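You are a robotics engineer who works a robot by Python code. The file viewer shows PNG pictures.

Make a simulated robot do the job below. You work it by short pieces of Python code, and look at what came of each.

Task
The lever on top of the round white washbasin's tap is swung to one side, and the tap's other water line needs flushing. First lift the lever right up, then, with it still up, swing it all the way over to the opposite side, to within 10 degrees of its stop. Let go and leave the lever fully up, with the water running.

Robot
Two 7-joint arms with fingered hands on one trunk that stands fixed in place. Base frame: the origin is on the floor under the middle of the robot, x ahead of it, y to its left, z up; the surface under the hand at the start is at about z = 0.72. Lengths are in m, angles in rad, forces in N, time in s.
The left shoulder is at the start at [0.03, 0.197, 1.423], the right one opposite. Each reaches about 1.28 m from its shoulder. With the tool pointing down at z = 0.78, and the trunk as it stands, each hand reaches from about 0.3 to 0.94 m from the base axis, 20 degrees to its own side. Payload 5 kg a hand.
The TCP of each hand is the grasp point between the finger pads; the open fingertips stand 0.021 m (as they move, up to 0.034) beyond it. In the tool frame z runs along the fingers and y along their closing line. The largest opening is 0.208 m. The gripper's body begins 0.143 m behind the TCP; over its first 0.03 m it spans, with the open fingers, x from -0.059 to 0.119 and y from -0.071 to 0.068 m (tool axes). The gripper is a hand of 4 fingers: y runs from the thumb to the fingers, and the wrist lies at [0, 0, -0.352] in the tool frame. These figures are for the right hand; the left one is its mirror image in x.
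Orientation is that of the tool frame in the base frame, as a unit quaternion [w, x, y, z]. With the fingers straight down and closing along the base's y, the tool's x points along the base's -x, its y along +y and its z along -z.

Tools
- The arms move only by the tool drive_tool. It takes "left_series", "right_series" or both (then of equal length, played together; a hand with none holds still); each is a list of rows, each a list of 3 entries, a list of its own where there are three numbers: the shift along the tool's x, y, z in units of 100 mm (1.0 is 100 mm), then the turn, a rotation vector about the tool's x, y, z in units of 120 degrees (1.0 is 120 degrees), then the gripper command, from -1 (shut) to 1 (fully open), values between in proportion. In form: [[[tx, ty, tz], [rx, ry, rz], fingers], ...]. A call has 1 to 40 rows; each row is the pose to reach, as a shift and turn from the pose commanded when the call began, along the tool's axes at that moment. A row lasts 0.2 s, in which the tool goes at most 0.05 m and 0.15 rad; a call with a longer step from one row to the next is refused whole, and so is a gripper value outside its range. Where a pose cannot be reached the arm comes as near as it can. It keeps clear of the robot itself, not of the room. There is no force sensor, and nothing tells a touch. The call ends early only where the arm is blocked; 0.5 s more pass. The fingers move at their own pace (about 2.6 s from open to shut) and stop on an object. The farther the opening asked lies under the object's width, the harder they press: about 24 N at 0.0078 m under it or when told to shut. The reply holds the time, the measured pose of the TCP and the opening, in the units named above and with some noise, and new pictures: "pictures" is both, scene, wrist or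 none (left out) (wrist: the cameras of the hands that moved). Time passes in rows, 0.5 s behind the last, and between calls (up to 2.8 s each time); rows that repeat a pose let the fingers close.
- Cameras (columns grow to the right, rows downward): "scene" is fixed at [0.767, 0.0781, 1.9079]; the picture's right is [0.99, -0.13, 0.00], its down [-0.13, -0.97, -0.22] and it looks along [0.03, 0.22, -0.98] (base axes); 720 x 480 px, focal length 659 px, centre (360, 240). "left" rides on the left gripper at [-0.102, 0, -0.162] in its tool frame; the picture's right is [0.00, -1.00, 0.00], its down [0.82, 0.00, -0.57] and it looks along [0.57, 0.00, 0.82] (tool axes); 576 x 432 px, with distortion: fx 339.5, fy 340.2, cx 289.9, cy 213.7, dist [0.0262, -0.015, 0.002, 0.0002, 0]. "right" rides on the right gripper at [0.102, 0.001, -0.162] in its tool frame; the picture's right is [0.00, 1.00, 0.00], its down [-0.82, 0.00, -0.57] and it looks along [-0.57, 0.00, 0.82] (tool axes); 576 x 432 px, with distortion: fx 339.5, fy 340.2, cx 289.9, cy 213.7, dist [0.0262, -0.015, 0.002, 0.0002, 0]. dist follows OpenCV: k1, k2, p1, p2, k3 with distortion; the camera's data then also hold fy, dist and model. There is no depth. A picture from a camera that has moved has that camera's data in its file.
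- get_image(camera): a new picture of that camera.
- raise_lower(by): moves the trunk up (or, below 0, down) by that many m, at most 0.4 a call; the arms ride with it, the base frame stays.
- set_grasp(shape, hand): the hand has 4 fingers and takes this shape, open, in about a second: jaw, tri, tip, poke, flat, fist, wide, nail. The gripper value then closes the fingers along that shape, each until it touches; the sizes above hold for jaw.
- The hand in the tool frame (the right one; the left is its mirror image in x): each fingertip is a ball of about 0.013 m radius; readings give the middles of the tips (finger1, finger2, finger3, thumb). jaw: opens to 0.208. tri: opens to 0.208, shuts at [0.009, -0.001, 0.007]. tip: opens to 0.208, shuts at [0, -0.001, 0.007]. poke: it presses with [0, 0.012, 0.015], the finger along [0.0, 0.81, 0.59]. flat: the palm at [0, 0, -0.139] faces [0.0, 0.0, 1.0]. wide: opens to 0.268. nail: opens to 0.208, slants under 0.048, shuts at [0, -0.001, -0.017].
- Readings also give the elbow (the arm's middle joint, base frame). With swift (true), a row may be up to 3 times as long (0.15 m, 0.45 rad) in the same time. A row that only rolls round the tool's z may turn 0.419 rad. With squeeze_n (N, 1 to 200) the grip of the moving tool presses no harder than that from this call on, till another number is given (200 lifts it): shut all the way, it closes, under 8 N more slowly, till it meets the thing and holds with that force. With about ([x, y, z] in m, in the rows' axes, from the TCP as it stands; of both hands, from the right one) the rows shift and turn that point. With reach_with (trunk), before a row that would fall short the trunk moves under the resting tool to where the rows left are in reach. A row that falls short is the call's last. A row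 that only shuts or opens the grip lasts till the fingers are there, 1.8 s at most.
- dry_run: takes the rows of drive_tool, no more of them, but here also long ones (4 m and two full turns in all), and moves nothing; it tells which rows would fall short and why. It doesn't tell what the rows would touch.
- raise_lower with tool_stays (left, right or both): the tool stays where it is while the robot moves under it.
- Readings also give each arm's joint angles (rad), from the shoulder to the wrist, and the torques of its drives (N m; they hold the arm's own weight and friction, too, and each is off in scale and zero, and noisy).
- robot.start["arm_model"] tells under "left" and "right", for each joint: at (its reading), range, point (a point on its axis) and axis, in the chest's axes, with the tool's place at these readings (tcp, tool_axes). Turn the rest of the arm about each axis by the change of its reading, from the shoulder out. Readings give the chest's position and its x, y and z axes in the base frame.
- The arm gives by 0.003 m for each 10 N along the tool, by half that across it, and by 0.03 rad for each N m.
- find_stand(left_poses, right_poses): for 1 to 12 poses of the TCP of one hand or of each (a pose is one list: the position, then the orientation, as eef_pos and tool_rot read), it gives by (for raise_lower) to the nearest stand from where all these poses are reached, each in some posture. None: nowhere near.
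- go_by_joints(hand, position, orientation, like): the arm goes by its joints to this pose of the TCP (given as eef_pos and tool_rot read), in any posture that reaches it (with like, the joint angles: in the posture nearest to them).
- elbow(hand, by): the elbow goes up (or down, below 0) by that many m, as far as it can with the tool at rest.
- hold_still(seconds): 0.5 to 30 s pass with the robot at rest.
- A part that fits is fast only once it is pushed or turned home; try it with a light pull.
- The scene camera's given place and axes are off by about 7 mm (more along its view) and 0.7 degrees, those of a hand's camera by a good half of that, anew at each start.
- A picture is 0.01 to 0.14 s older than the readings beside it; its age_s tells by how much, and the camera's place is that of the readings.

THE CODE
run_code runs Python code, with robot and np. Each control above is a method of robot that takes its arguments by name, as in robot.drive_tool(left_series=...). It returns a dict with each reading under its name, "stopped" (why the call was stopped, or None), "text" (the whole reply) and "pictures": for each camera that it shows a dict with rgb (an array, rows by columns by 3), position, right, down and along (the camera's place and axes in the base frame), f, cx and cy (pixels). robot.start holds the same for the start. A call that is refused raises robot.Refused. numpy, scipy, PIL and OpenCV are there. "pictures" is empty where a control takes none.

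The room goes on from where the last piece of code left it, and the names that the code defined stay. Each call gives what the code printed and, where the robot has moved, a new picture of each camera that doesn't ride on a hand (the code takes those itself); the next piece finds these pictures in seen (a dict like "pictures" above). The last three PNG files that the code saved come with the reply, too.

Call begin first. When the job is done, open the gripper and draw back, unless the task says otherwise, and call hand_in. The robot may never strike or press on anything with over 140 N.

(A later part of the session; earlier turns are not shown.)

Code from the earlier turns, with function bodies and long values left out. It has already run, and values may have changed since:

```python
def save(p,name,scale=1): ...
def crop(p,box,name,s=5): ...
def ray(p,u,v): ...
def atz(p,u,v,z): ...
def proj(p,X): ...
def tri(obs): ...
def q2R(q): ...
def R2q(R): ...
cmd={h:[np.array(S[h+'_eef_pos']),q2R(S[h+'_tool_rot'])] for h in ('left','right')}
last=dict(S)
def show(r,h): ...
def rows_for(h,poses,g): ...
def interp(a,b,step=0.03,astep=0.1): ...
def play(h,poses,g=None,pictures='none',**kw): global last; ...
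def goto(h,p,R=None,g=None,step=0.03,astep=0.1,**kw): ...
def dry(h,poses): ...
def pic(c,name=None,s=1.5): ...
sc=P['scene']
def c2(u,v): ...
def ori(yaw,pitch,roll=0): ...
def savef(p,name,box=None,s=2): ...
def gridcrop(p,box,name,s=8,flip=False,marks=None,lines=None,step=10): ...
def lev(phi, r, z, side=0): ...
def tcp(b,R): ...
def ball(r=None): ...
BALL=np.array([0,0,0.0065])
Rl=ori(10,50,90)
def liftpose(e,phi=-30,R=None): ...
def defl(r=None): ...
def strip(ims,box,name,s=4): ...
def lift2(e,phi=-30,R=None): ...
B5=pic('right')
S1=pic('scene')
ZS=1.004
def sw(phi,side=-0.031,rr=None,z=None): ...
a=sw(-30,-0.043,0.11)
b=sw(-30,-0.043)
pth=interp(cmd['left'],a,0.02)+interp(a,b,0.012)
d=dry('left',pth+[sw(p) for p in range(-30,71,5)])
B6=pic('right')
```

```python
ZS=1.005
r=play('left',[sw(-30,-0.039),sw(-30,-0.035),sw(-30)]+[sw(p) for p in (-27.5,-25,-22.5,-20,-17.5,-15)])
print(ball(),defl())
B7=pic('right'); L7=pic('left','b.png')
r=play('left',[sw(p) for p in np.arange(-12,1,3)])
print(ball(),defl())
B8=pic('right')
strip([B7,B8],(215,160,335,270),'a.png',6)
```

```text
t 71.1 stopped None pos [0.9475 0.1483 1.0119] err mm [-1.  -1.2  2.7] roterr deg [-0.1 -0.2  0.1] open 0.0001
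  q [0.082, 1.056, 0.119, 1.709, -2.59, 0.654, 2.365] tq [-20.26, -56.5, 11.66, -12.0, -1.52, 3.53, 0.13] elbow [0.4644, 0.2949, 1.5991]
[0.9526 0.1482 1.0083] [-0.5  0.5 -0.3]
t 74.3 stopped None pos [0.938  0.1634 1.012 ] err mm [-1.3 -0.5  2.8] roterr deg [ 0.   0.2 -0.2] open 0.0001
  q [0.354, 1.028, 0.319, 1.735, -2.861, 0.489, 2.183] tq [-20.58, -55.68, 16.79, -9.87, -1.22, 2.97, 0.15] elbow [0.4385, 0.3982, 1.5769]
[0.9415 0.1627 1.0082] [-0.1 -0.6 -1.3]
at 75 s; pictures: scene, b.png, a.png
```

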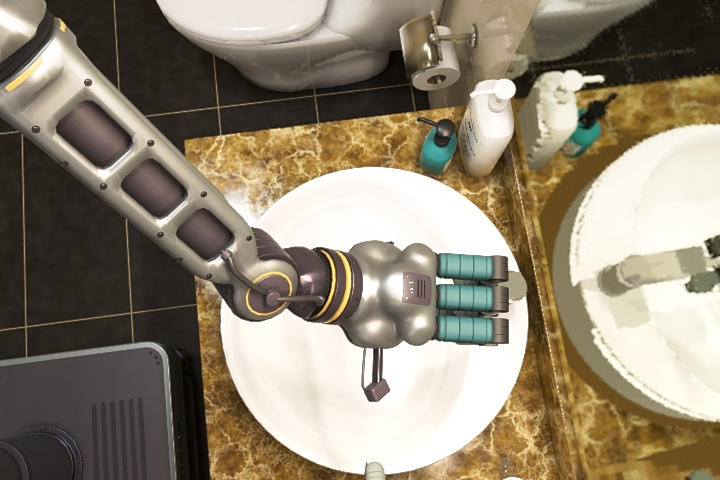

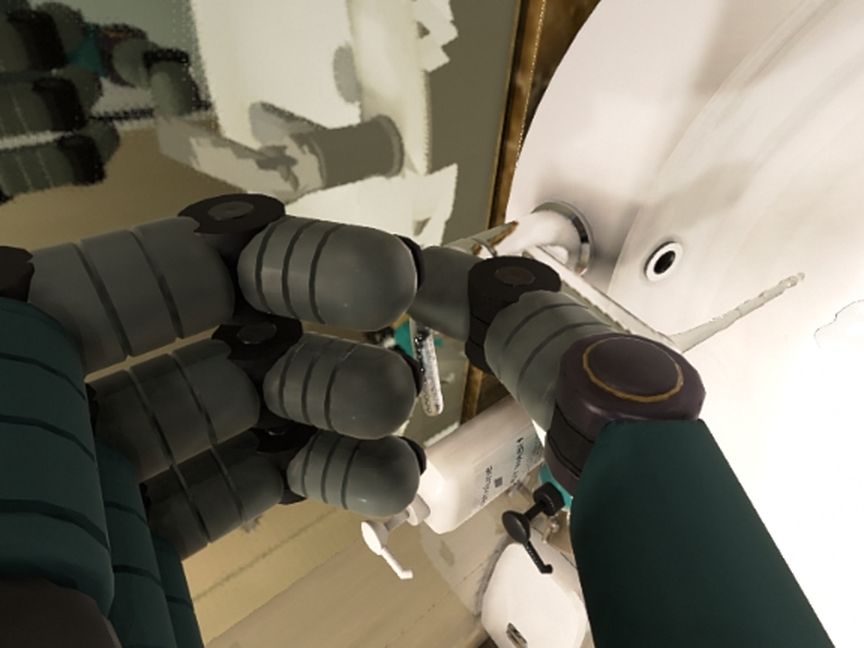

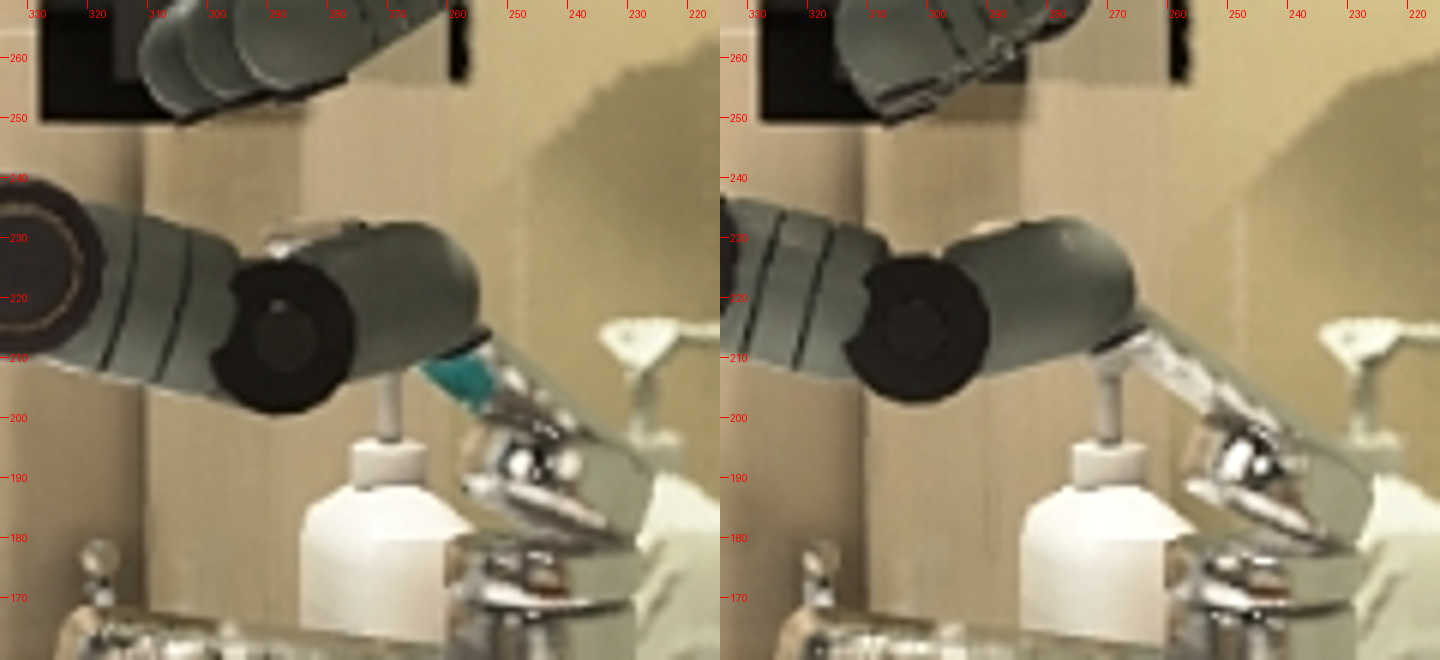

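```python
ims=[];lims=[]
for seg in ([2.5,5,7.5,10,12.5],[15,17.5,20,22.5,25]):
    r=play('left',[sw(p) for p in seg])
    print(seg[-1],ball(),defl())
    ims.append(pic('right')); lims.append(pic('left'))
strip(ims,(215,160,335,270),'a.png',6)
strip([L7]+lims,(230,100,430,320),'b.png',3)
```

```text
t 80.0 stopped None pos [0.9328 0.1771 1.012 ] err mm [-1.9 -0.1  2.8] roterr deg [ 0.2  0.1 -0. ] open 0.0001
  q [0.595, 1.065, 0.538, 1.686, -2.875, 0.274, 1.824] tq [-20.2, -55.49, 22.84, -8.45, -1.02, 1.92, 0.13] elbow [0.4045, 0.4789, 1.5307]
12.5 [0.9378 0.1747 1.0069] [-0.3 -0.3  1. ]
t 83.5 stopped None pos [0.9311 0.1895 1.0125] err mm [-1.9 -1.6  3.3] roterr deg [0.  0.  0.2] open 0.0001
  q [0.663, 1.082, 0.564, 1.567, -2.882, -0.021, 1.628] tq [-20.65, -55.99, 22.32, -6.56, 0.29, 0.51, 0.24] elbow [0.3932, 0.4988, 1.5168]
25 [0.9345 0.1869 1.0088] [-0.2 -0.1 -0.9]
at 85 s; pictures: scene, a.png, b.png
```

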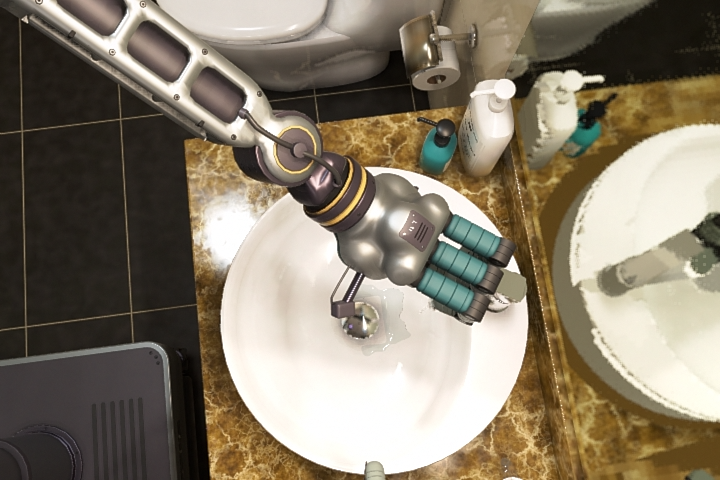

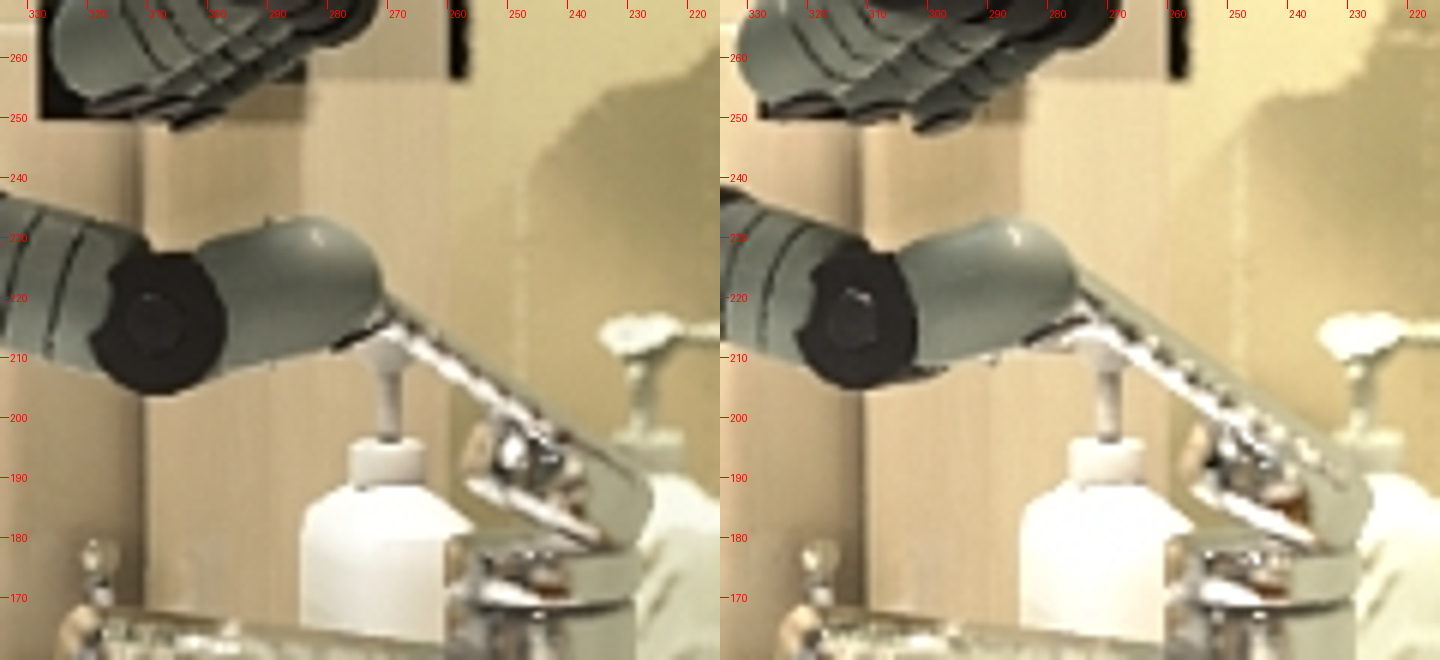

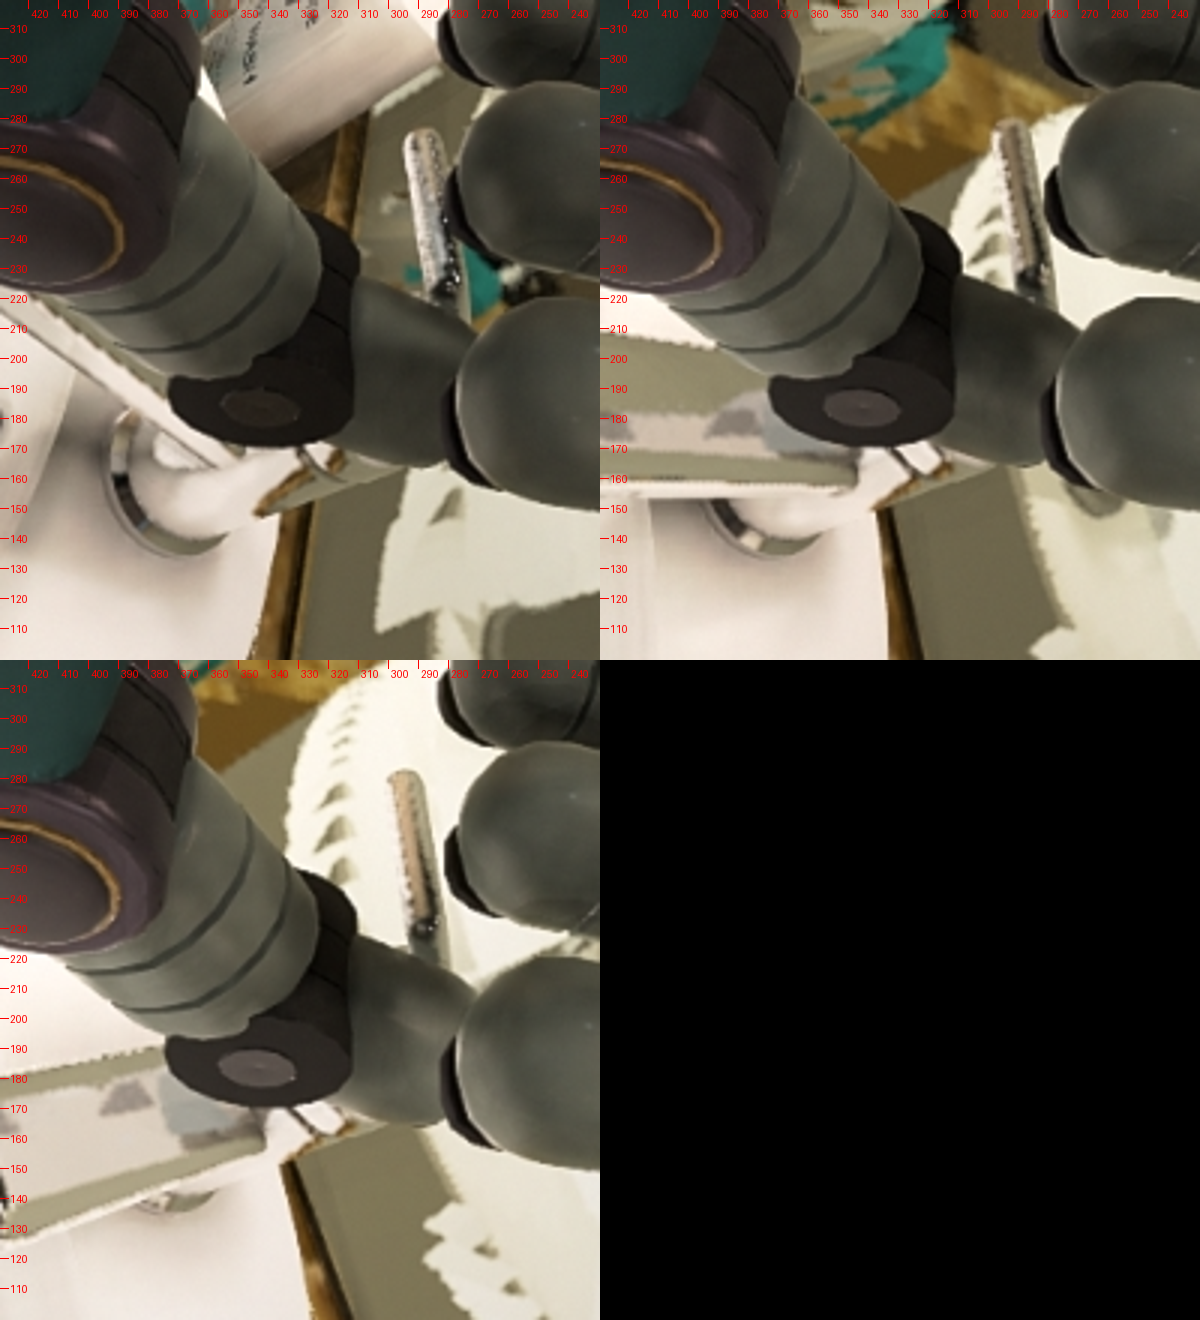

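```python
phi=25; ims=[];lims=[]; tq0=np.array(last['left_joint torques'])
def lag(phi):
    a=np.radians(phi); t=np.array([np.sin(a),np.cos(a),0])
    return float((cmd['left'][0]+cmd['left'][1].apply(BALL)-ball())@t*1000)
print('lag0',lag(25))
while phi<55:
    r=play('left',[sw(phi+1.5),sw(phi+3)]); phi+=3
    dt=np.array(r['left_joint torques'])-tq0
    print('>>',phi,ball(),defl(),'lag',round(lag(phi),1),'dtq',dt.round(1))
    ims.append(pic('right')); lims.append(pic('left'))
    if lag(phi)>6.5 or abs(dt[0])>6 or r['stopped']: break
strip(ims[-4:],(215,160,335,270),'a.png',6)
strip(lims[-4:],(230,100,430,320),'b.png',3)
```

```text
lag0 2.2624435859059098
t 89.3 stopped None pos [0.9312 0.1938 1.0121] err mm [-1.8 -0.6  2.9] roterr deg [ 0.  -0.1  0. ] open 0.0001
  q [0.66, 1.082, 0.543, 1.532, -2.723, -0.101, 1.436] tq [-20.47, -57.35, 23.09, -8.28, 0.71, 0.02, 0.13] elbow [0.3894, 0.4982, 1.5147]
>> 28 [0.9344 0.191  1.0084] [-0.2 -0.1 -0.9] lag 1.5 dtq [ 0.2 -1.4  0.8 -1.7  0.4 -0.5 -0.1]
t 91.4 stopped None pos [0.9312 0.1975 1.0124] err mm [-2.  -0.3  3.2] roterr deg [-0.4  0.1 -0.1] open 0.0001
  q [0.649, 1.084, 0.515, 1.485, -2.733, -0.19, 1.426] tq [-20.85, -57.31, 22.13, -8.19, 0.88, 0.07, 0.21] elbow [0.3944, 0.4954, 1.5171]
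>> 31 [0.9342 0.1945 1.0087] [-0.2 -0.1 -0.9] lag 1.4 dtq [-0.2 -1.3 -0.2 -1.6  0.6 -0.4 -0. ]
t 93.6 stopped None pos [0.9322 0.2018 1.012 ] err mm [-1.4  0.7  2.8] roterr deg [-0.3  0.1 -0.2] open 0.0001
  q [0.616, 1.079, 0.456, 1.438, -2.658, -0.284, 1.344] tq [-21.59, -57.25, 20.66, -8.46, 1.23, -0.49, 0.23] elbow [0.3997, 0.4862, 1.5212]
>> 34 [0.9353 0.1995 1.0071] [ 0.5 -1.3 -0.4] lag -0.5 dtq [-0.9 -1.3 -1.7 -1.9  0.9 -1.  -0. ]
t 95.8 stopped None pos [0.9334 0.2038 1.013 ] err mm [-0.8 -0.6  3.8] roterr deg [-0.2  0.1  0.1] open 0.0001
  q [0.579, 1.079, 0.391, 1.389, -2.594, -0.37, 1.285] tq [-20.44, -59.19, 19.28, -10.42, 1.53, -0.65, 0.13] elbow [0.4069, 0.4741, 1.5243]
>> 37 [0.936  0.2014 1.0093] [ 0.3 -0.6 -1.4] lag 0.4 dtq [ 0.2 -3.2 -3.  -3.9  1.2 -1.2 -0.1]
t 97.9 stopped None pos [0.933  0.2071 1.0123] err mm [-1.9 -0.5  3.1] roterr deg [-0.2 -0.1  0. ] open 0.0001
  q [0.548, 1.077, 0.335, 1.34, -2.562, -0.459, 1.243] tq [-21.25, -60.05, 18.7, -11.32, 2.07, -0.76, 0.18] elbow [0.4118, 0.468, 1.5225]
>> 40 [0.9357 0.204  1.0083] [ 0.1 -0.4 -0.8] lag 1.4 dtq [-0.6 -4.1 -3.6 -4.8  1.8 -1.3 -0.1]
t 100.1 stopped None pos [0.9338 0.2098 1.0125] err mm [-2.  -1.   3.3] roterr deg [-0.3 -0.  -0.2] open 0.0001
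  q [0.497, 1.087, 0.239, 1.274, -2.492, -0.572, 1.185] tq [-21.51, -61.31, 15.98, -12.09, 2.2, -1.12, 0.25] elbow [0.4242, 0.4501, 1.5271]
>> 43 [0.9363 0.2066 1.0085] [ 0.1 -0.4 -0.8] lag 1.9 dtq [-0.9 -5.3 -6.3 -5.5  1.9 -1.6  0. ]
t 102.4 stopped None pos [0.936  0.2122 1.0115] err mm [-0.8 -1.8  2.3] roterr deg [ 0.   0.1 -0. ] open 0.0001
  q [0.463, 1.107, 0.18, 1.213, -2.484, -0.654, 1.176] tq [-21.85, -61.81, 14.75, -13.39, 2.43, -1.22, 0.2] elbow [0.4327, 0.4368, 1.5248]
>> 46 [0.938  0.2088 1.0084] [-0.2  0.2 -1.5] lag 1.8 dtq [-1.2 -5.8 -7.6 -6.8  2.1 -1.7 -0. ]
t 104.7 stopped None pos [0.9354 0.2161 1.0119] err mm [-2.6 -1.   2.7] roterr deg [-0.2  0.3  0.1] open 0.0001
  q [0.428, 1.129, 0.108, 1.14, -2.456, -0.754, 1.159] tq [-20.72, -63.42, 13.65, -14.62, 2.99, -0.89, 0.2] elbow [0.4399, 0.4251, 1.5188]
>> 49 [0.9373 0.2126 1.0088] [-0.2  0.2 -1.5] lag 2.6 dtq [-0.1 -7.4 -8.7 -8.1  2.7 -1.4 -0. ]
t 106.8 stopped None pos [0.9361 0.2173 1.0107] err mm [-3.3 -2.8  1.5] roterr deg [ 0.   0.1 -0.1] open 0.0001
  q [0.419, 1.157, 0.089, 1.07, -2.487, -0.829, 1.162] tq [-20.6, -66.92, 11.8, -18.6, 3.6, 0.32, 0.14] elbow [0.4486, 0.4192, 1.5034]
>> 52 [0.9385 0.2131 1.0071] [ 0.2  0.4 -0.5] lag 4.1 dtq [  0.  -10.9 -10.5 -12.    3.3  -0.2  -0.1]
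t 109.1 stopped None pos [0.9366 0.218  1.011 ] err mm [-4.3 -5.   1.8] roterr deg [-0.2  0.1 -0.2] open 0.0001
  q [0.387, 1.187, 0.021, 0.993, -2.45, -0.927, 1.141] tq [-19.6, -70.68, 10.55, -21.57, 4.43, 1.86, 0.09] elbow [0.4593, 0.4093, 1.4947]
>> 55 [0.9385 0.2133 1.0085] [-0.2  1.3 -1. ] lag 6.6 dtq [  1.  -14.7 -11.8 -15.    4.1   1.4  -0.2]
at 111 s; pictures: scene, a.png, b.png
```

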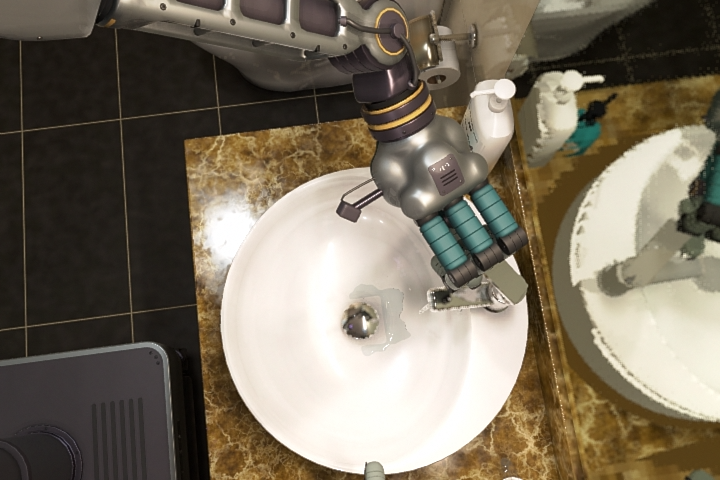

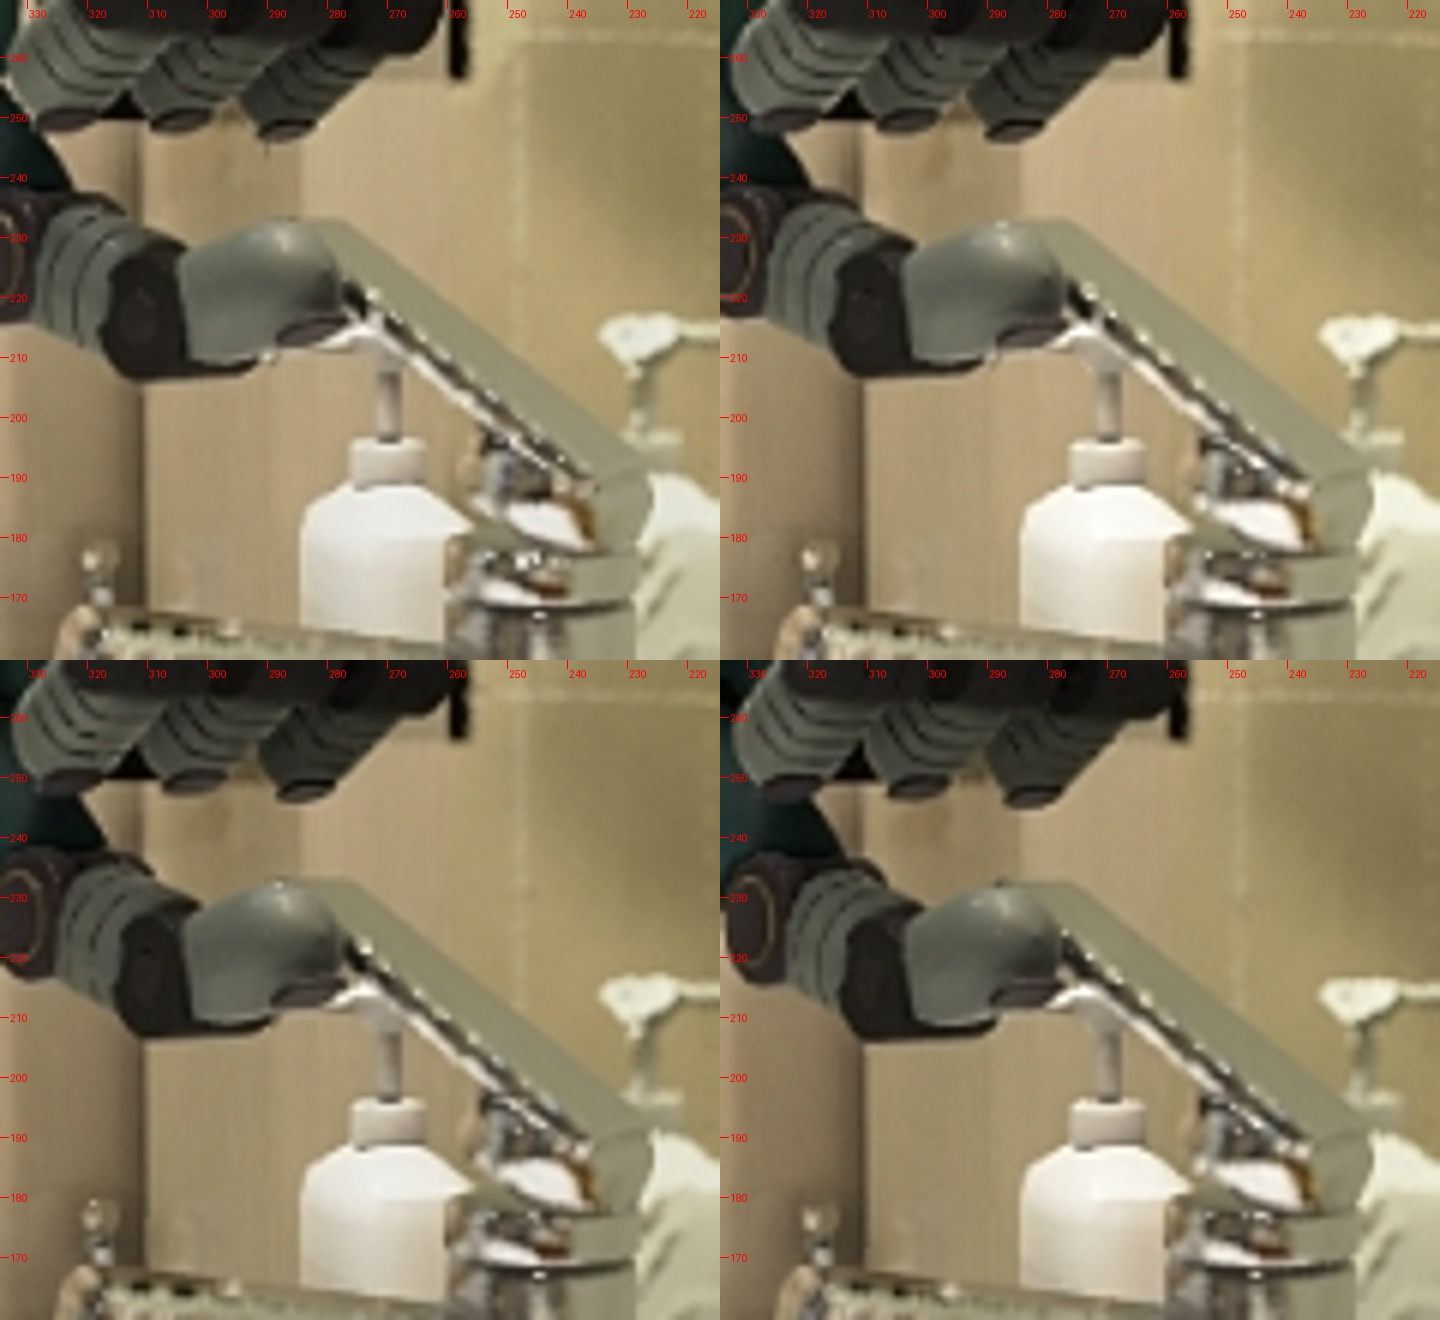

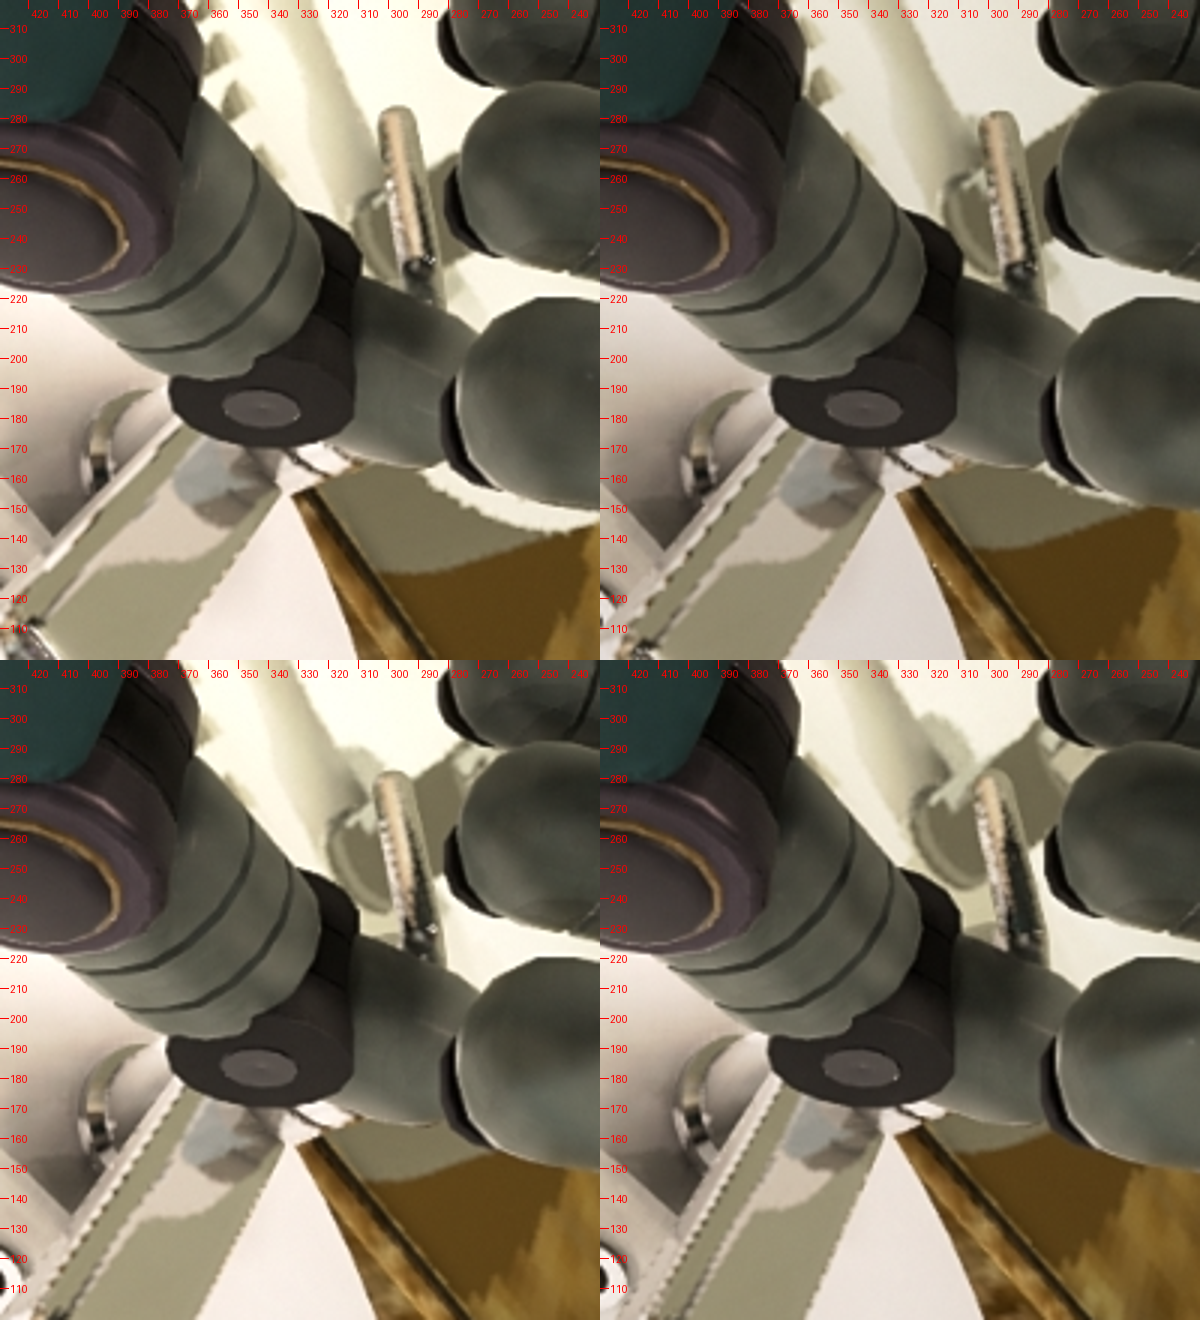

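```python
r=play('left',[sw(p) for p in (52,49,46,43,40,37)])
print(ball())
r=goto('left',*sw(37,-0.038,0.115),step=0.012)
Rb=ori(-25,50,90)
r=goto('left',tcp([0.76,0.30,1.07],Rb),Rb,step=0.025,astep=0.06)
B9=pic('right'); gridcrop(B9,(210,110,380,270),'a.png',6,True)
S2=pic('scene'); gridcrop(S2,(410,220,570,340),'b.png',6)
```

```text
t 115.5 stopped None pos [0.9329 0.2032 1.013 ] err mm [-1.3 -1.2  3.8] roterr deg [-0.1 -0.2  0.2] open 0.0001
  q [0.44, 1.04, 0.161, 1.396, -2.194, -0.459, 1.012] tq [-22.0, -59.45, 15.07, -11.85, 1.69, -2.03, 0.14] elbow [0.4233, 0.4336, 1.5546]
[0.9355 0.1995 1.0096]
t 117.4 stopped None pos [0.8784 0.2353 1.0117] err mm [-1.5 -1.2  2.5] roterr deg [-0.  -0.2  0.1] open 0.0001
  q [0.545, 0.969, 0.206, 1.545, -2.14, -0.438, 0.871] tq [-20.23, -56.24, 16.42, -9.65, 1.45, -2.56, 0.14] elbow [0.3916, 0.4722, 1.5742]
t 120.5 stopped None pos [0.7522 0.3005 1.0771] err mm [-3.3 -1.6  2.9] roterr deg [ 0.  -0.1 -0.2] open 0.0001
  q [1.347, 1.121, 1.15, 2.1, -2.217, 0.424, 0.707] tq [-13.9, -40.44, 26.71, 2.89, -0.93, -3.02, 0.25] elbow [0.1668, 0.6552, 1.4639]
at 122 s; pictures: scene, a.png, b.png
```

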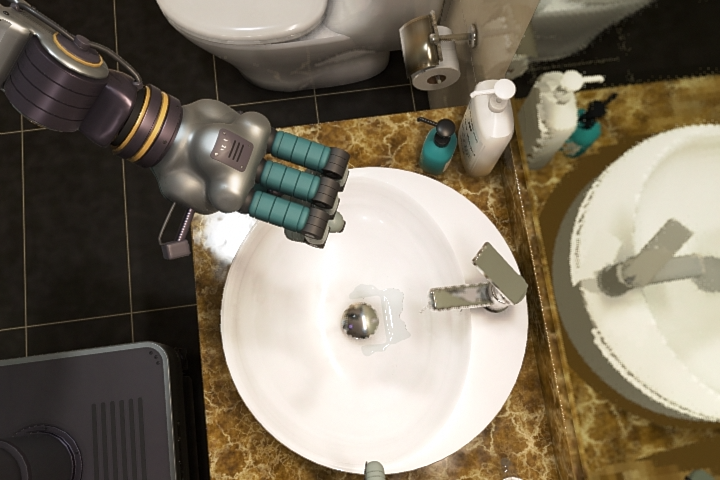

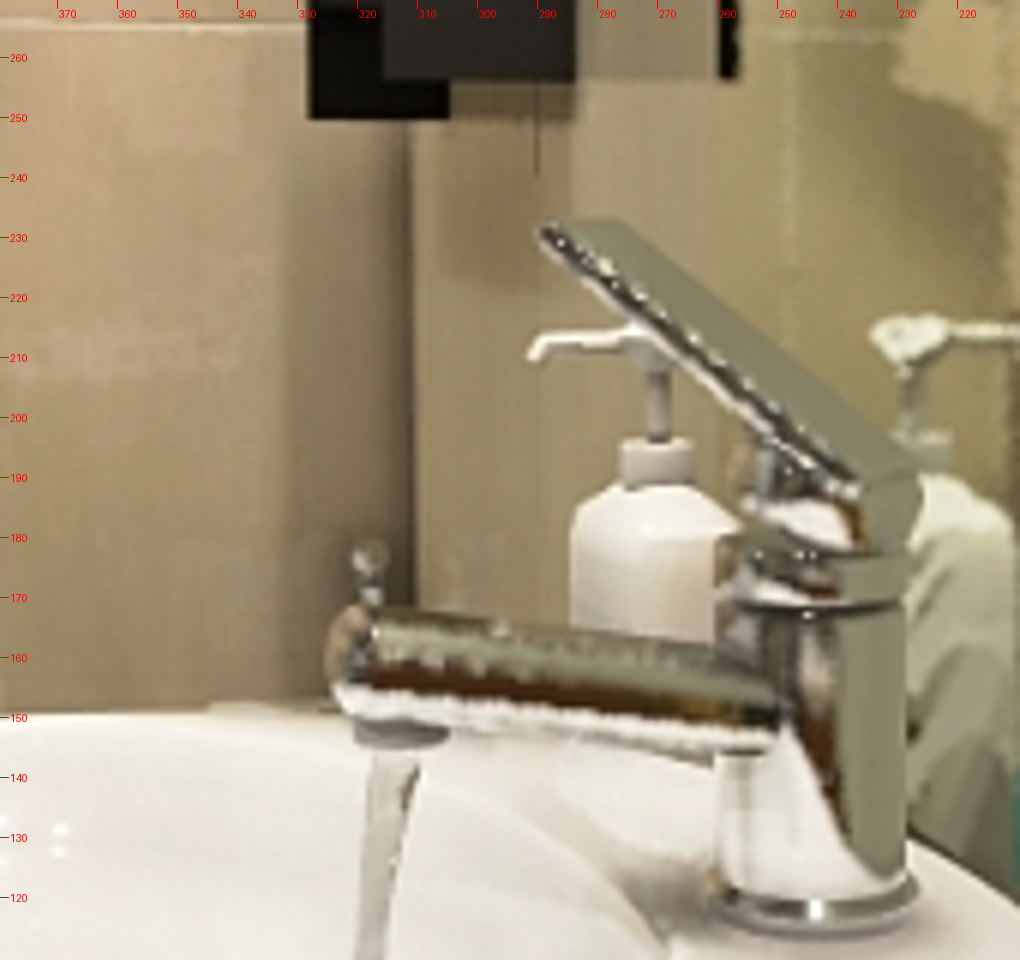

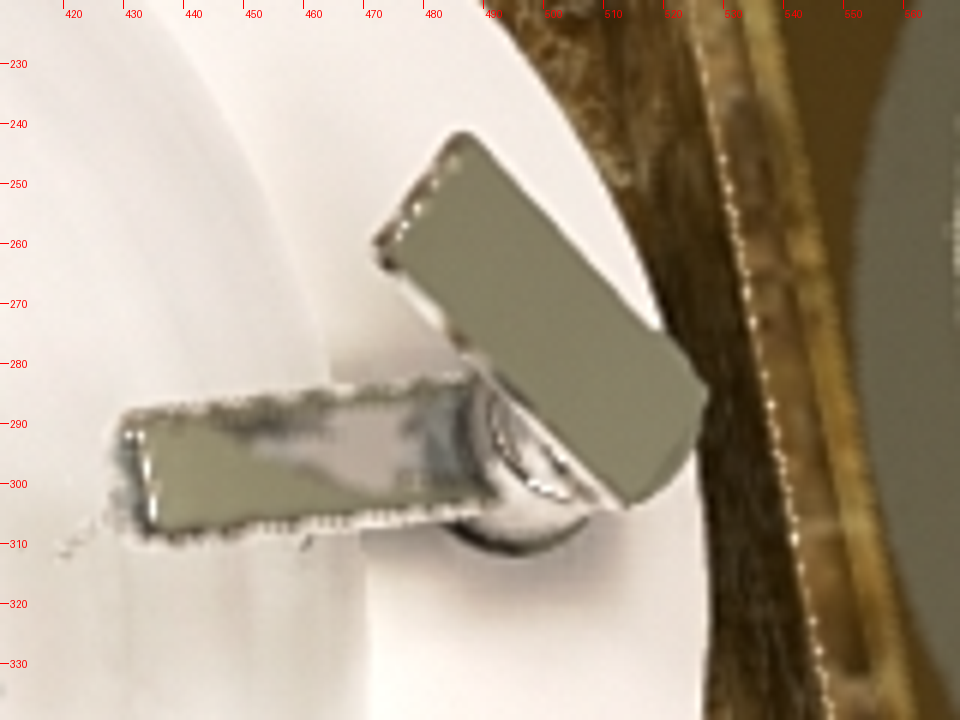

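```python
def ang(p,a,b,z):
    A,Bb=atz(p,*a,z),atz(p,*b,z); d=Bb-A; return (A+Bb)/2,np.degrees(np.arctan2(d[0],d[1])),np.linalg.norm(d)
print('start',ang(sc,c2(378,552),c2(287,432),0.975))
print('lifted',ang(S1,(489,319),(474.3,298.5),1.012))
print('now',ang(S2,(471.5,260),(486,240.5),1.012))
print('spout',atz(S2,432,298.5,0.915),atz(S2,487,292.5,0.915))
def zat(p,u,v,X):
    o,d=ray(p,u,v); return (o+d*np.hypot(*(X-o)[:2])/np.hypot(*d[:2]))
print('top at stop',zat(B5,277,233.3,lev(-30,0.065,1)),'now',zat(B9,283,233,lev(45,0.065,1)))
for nm,p in (('B5',B5),('B9',B9)): print(nm,p['position'],p['along'])
def outline(phi):
    return [lev(phi,0.065,1.0155,-0.018),lev(phi,0.065,1.0155,0.018),lev(phi,-0.02,0.962,0.018),lev(phi,-0.02,0.962,-0.018),lev(phi,0.065,1.0155,-0.018)]
gridcrop(B5,(215,165,305,245),'a.png',9,True,lines=[outline(-30)])
gridcrop(B9,(215,165,305,245),'b.png',9,True,lines=[outline(45)])
```

```text
start (array([0.9258, 0.1484, 0.975 ]), np.float64(-28.31611721528887), np.float64(0.03476256667053641))
lifted (array([0.945 , 0.1597, 1.012 ]), np.float64(-26.396889734784576), np.float64(0.033707929955662484))
now (array([0.9551, 0.2403, 1.012 ]), np.float64(45.161252111601286), np.float64(0.034826249033438866))
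spout [0.8925 0.1938 0.915 ] [0.9766 0.1917 0.915 ]
top at stop [0.9445 0.1608 1.0174] now [0.9537 0.2396 1.0158]
B5 [ 0.8391 -0.2564  1.0166] [ 0.2076  0.9767 -0.0556]
B9 [ 0.8371 -0.2588  1.0166] [ 0.2077  0.9764 -0.0582]
at 122 s; pictures: a.png, b.png
```

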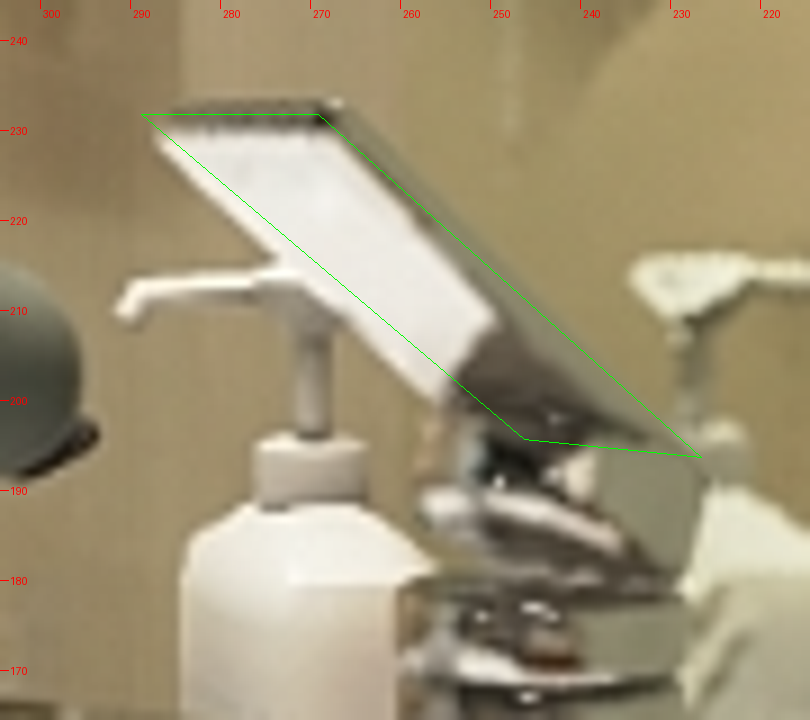

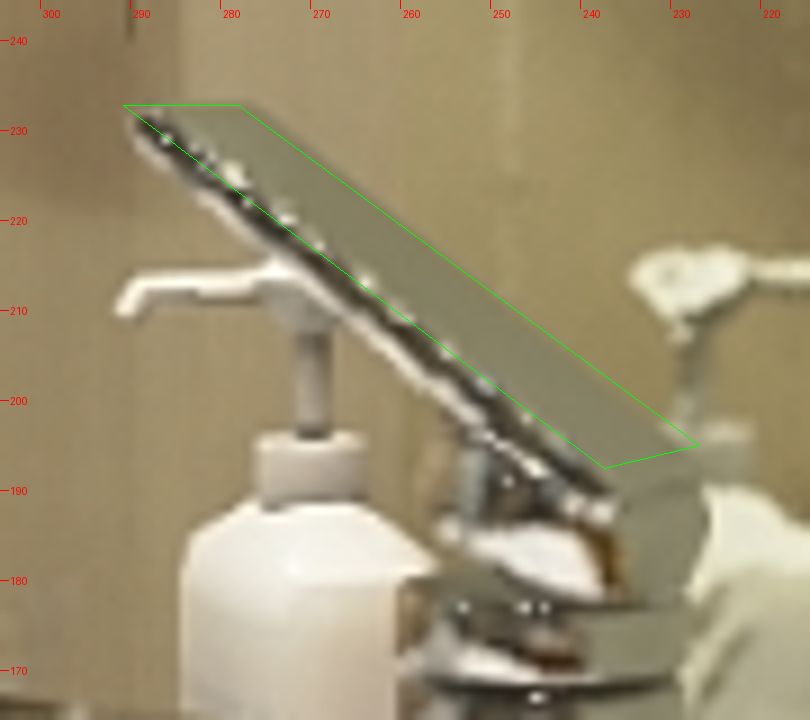

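```python
Rb=ori(-20,35,90)
pth=interp(cmd['left'],(np.array([0.62,0.40,1.19]),Rb),0.03,0.08)
d=dry('left',pth)
if 'every row' in d['text']: play('left',pth)
r=robot.set_grasp(shape='jaw',hand='left'); print(r['left_opening'],r['stopped'])
robot.hold_still(seconds=5)
B10=pic('right'); strip([B5,B10],(215,110,335,250),'a.png',5)
pth=interp(cmd['right'],(np.array([0.72,-0.14,1.13]),ori(50,40)),0.03,0.08)
d=dry('right',pth)
if 'every row' in d['text']: play('right',pth)
F=pic('right'); savef(F,'b.png')
```

```text
every row is in reach
left fingertips at the last pose, as now bent (base frame): [[0.59, 0.37, 1.246], [0.604, 0.405, 1.246], [0.616, 0.44, 1.246], [0.622, 0.398, 1.188]]
t 128.3 stopped None pos [0.6181 0.3999 1.1939] err mm [-1.9 -0.1  3.9] roterr deg [-0.2 -0.1  0. ] open 0.0001
  q [1.648, 0.586, 1.368, 2.239, -1.255, 0.415, 0.154] tq [-9.97, -32.41, 20.03, -8.16, -0.07, -3.12, 0.18] elbow [0.0533, 0.5905, 1.6992]
0.2032 None
every row is in reach
right fingertips at the last pose, as now bent (base frame): [[0.614, -0.085, 1.102], [0.632, -0.063, 1.126], [0.65, -0.041, 1.15], [0.812, -0.215, 1.128]]
t 138.5 stopped None pos [ 0.7195 -0.1425  1.1312] err mm [-0.5 -2.5  1.2] roterr deg [ 0.  -0.3  0.2] open 0.2078
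  q [-0.59, 0.901, -1.072, 2.053, -1.478, -0.984, -0.85] tq [-15.92, -31.22, -6.93, -10.18, 2.43, -4.03, -0.12] elbow [0.3748, -0.1243, 1.7488]
at 139 s; pictures: scene, a.png, b.png
```

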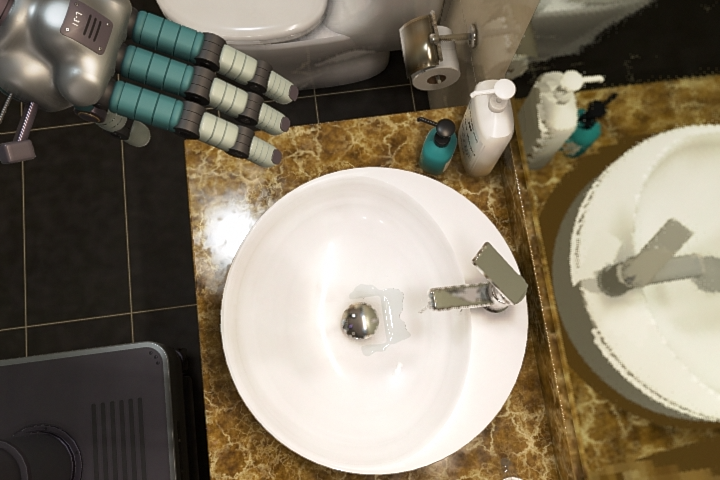

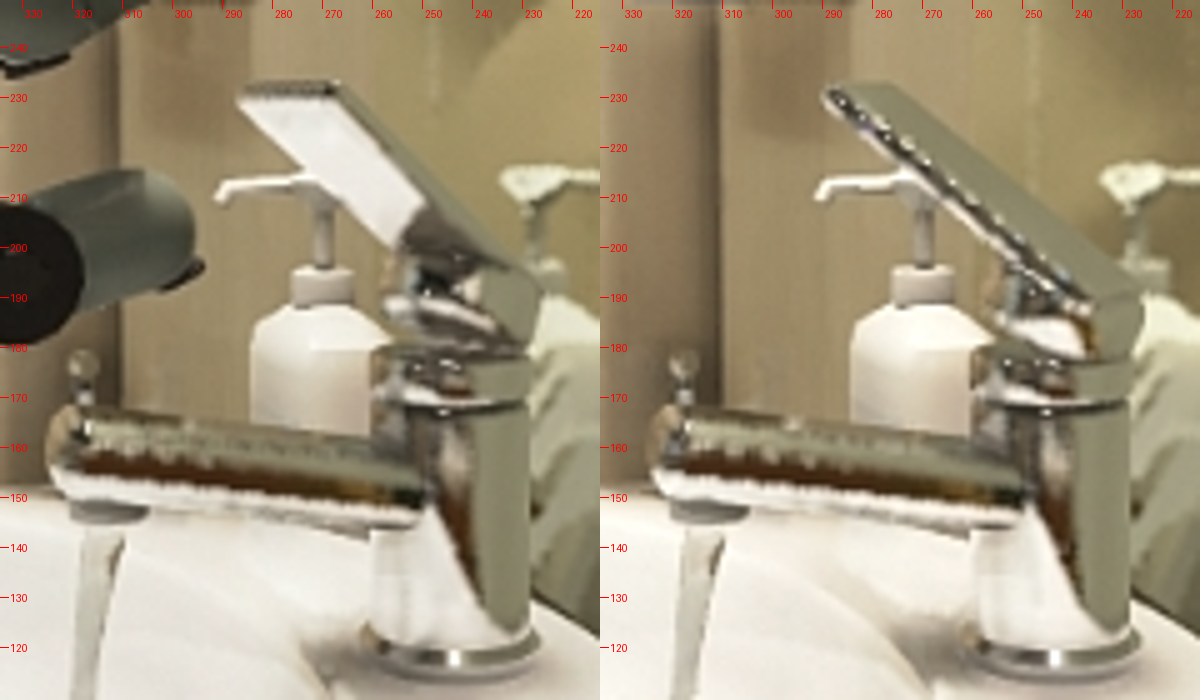

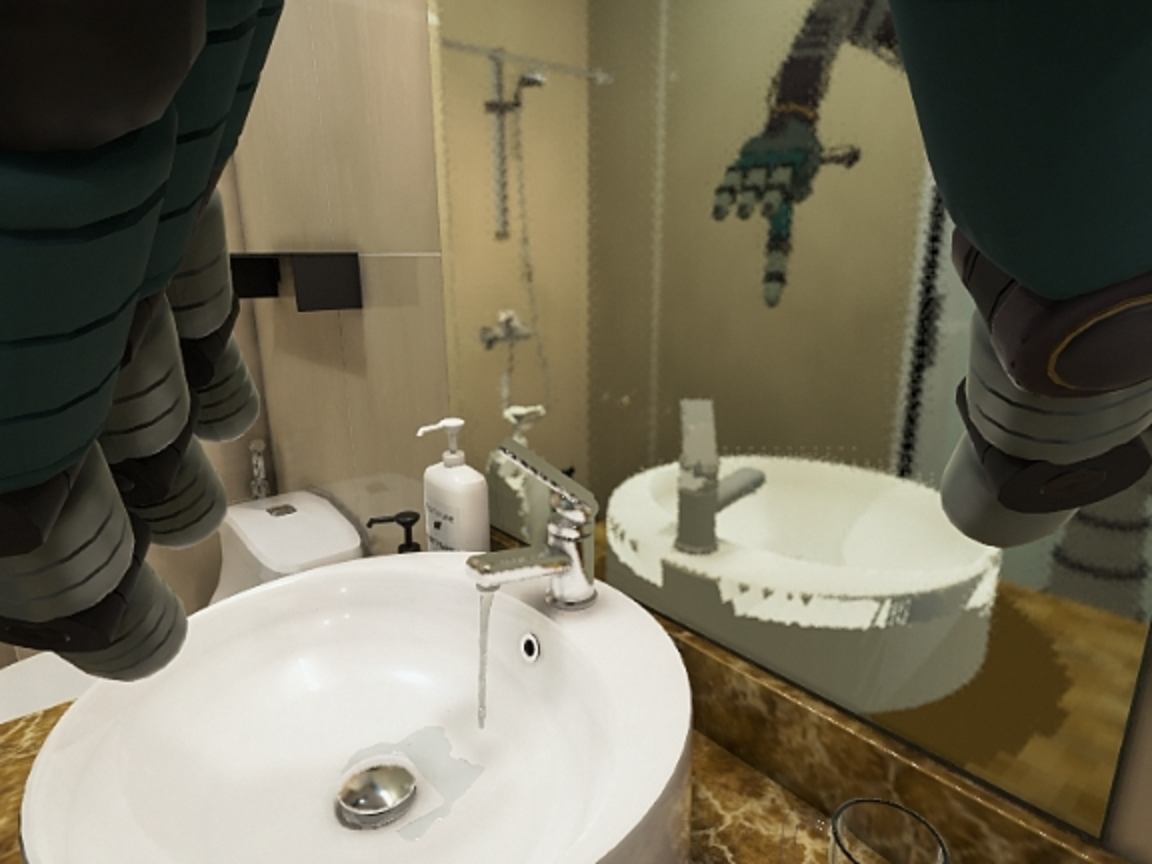

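Request:
hand_in()

```text
Handed in.
```

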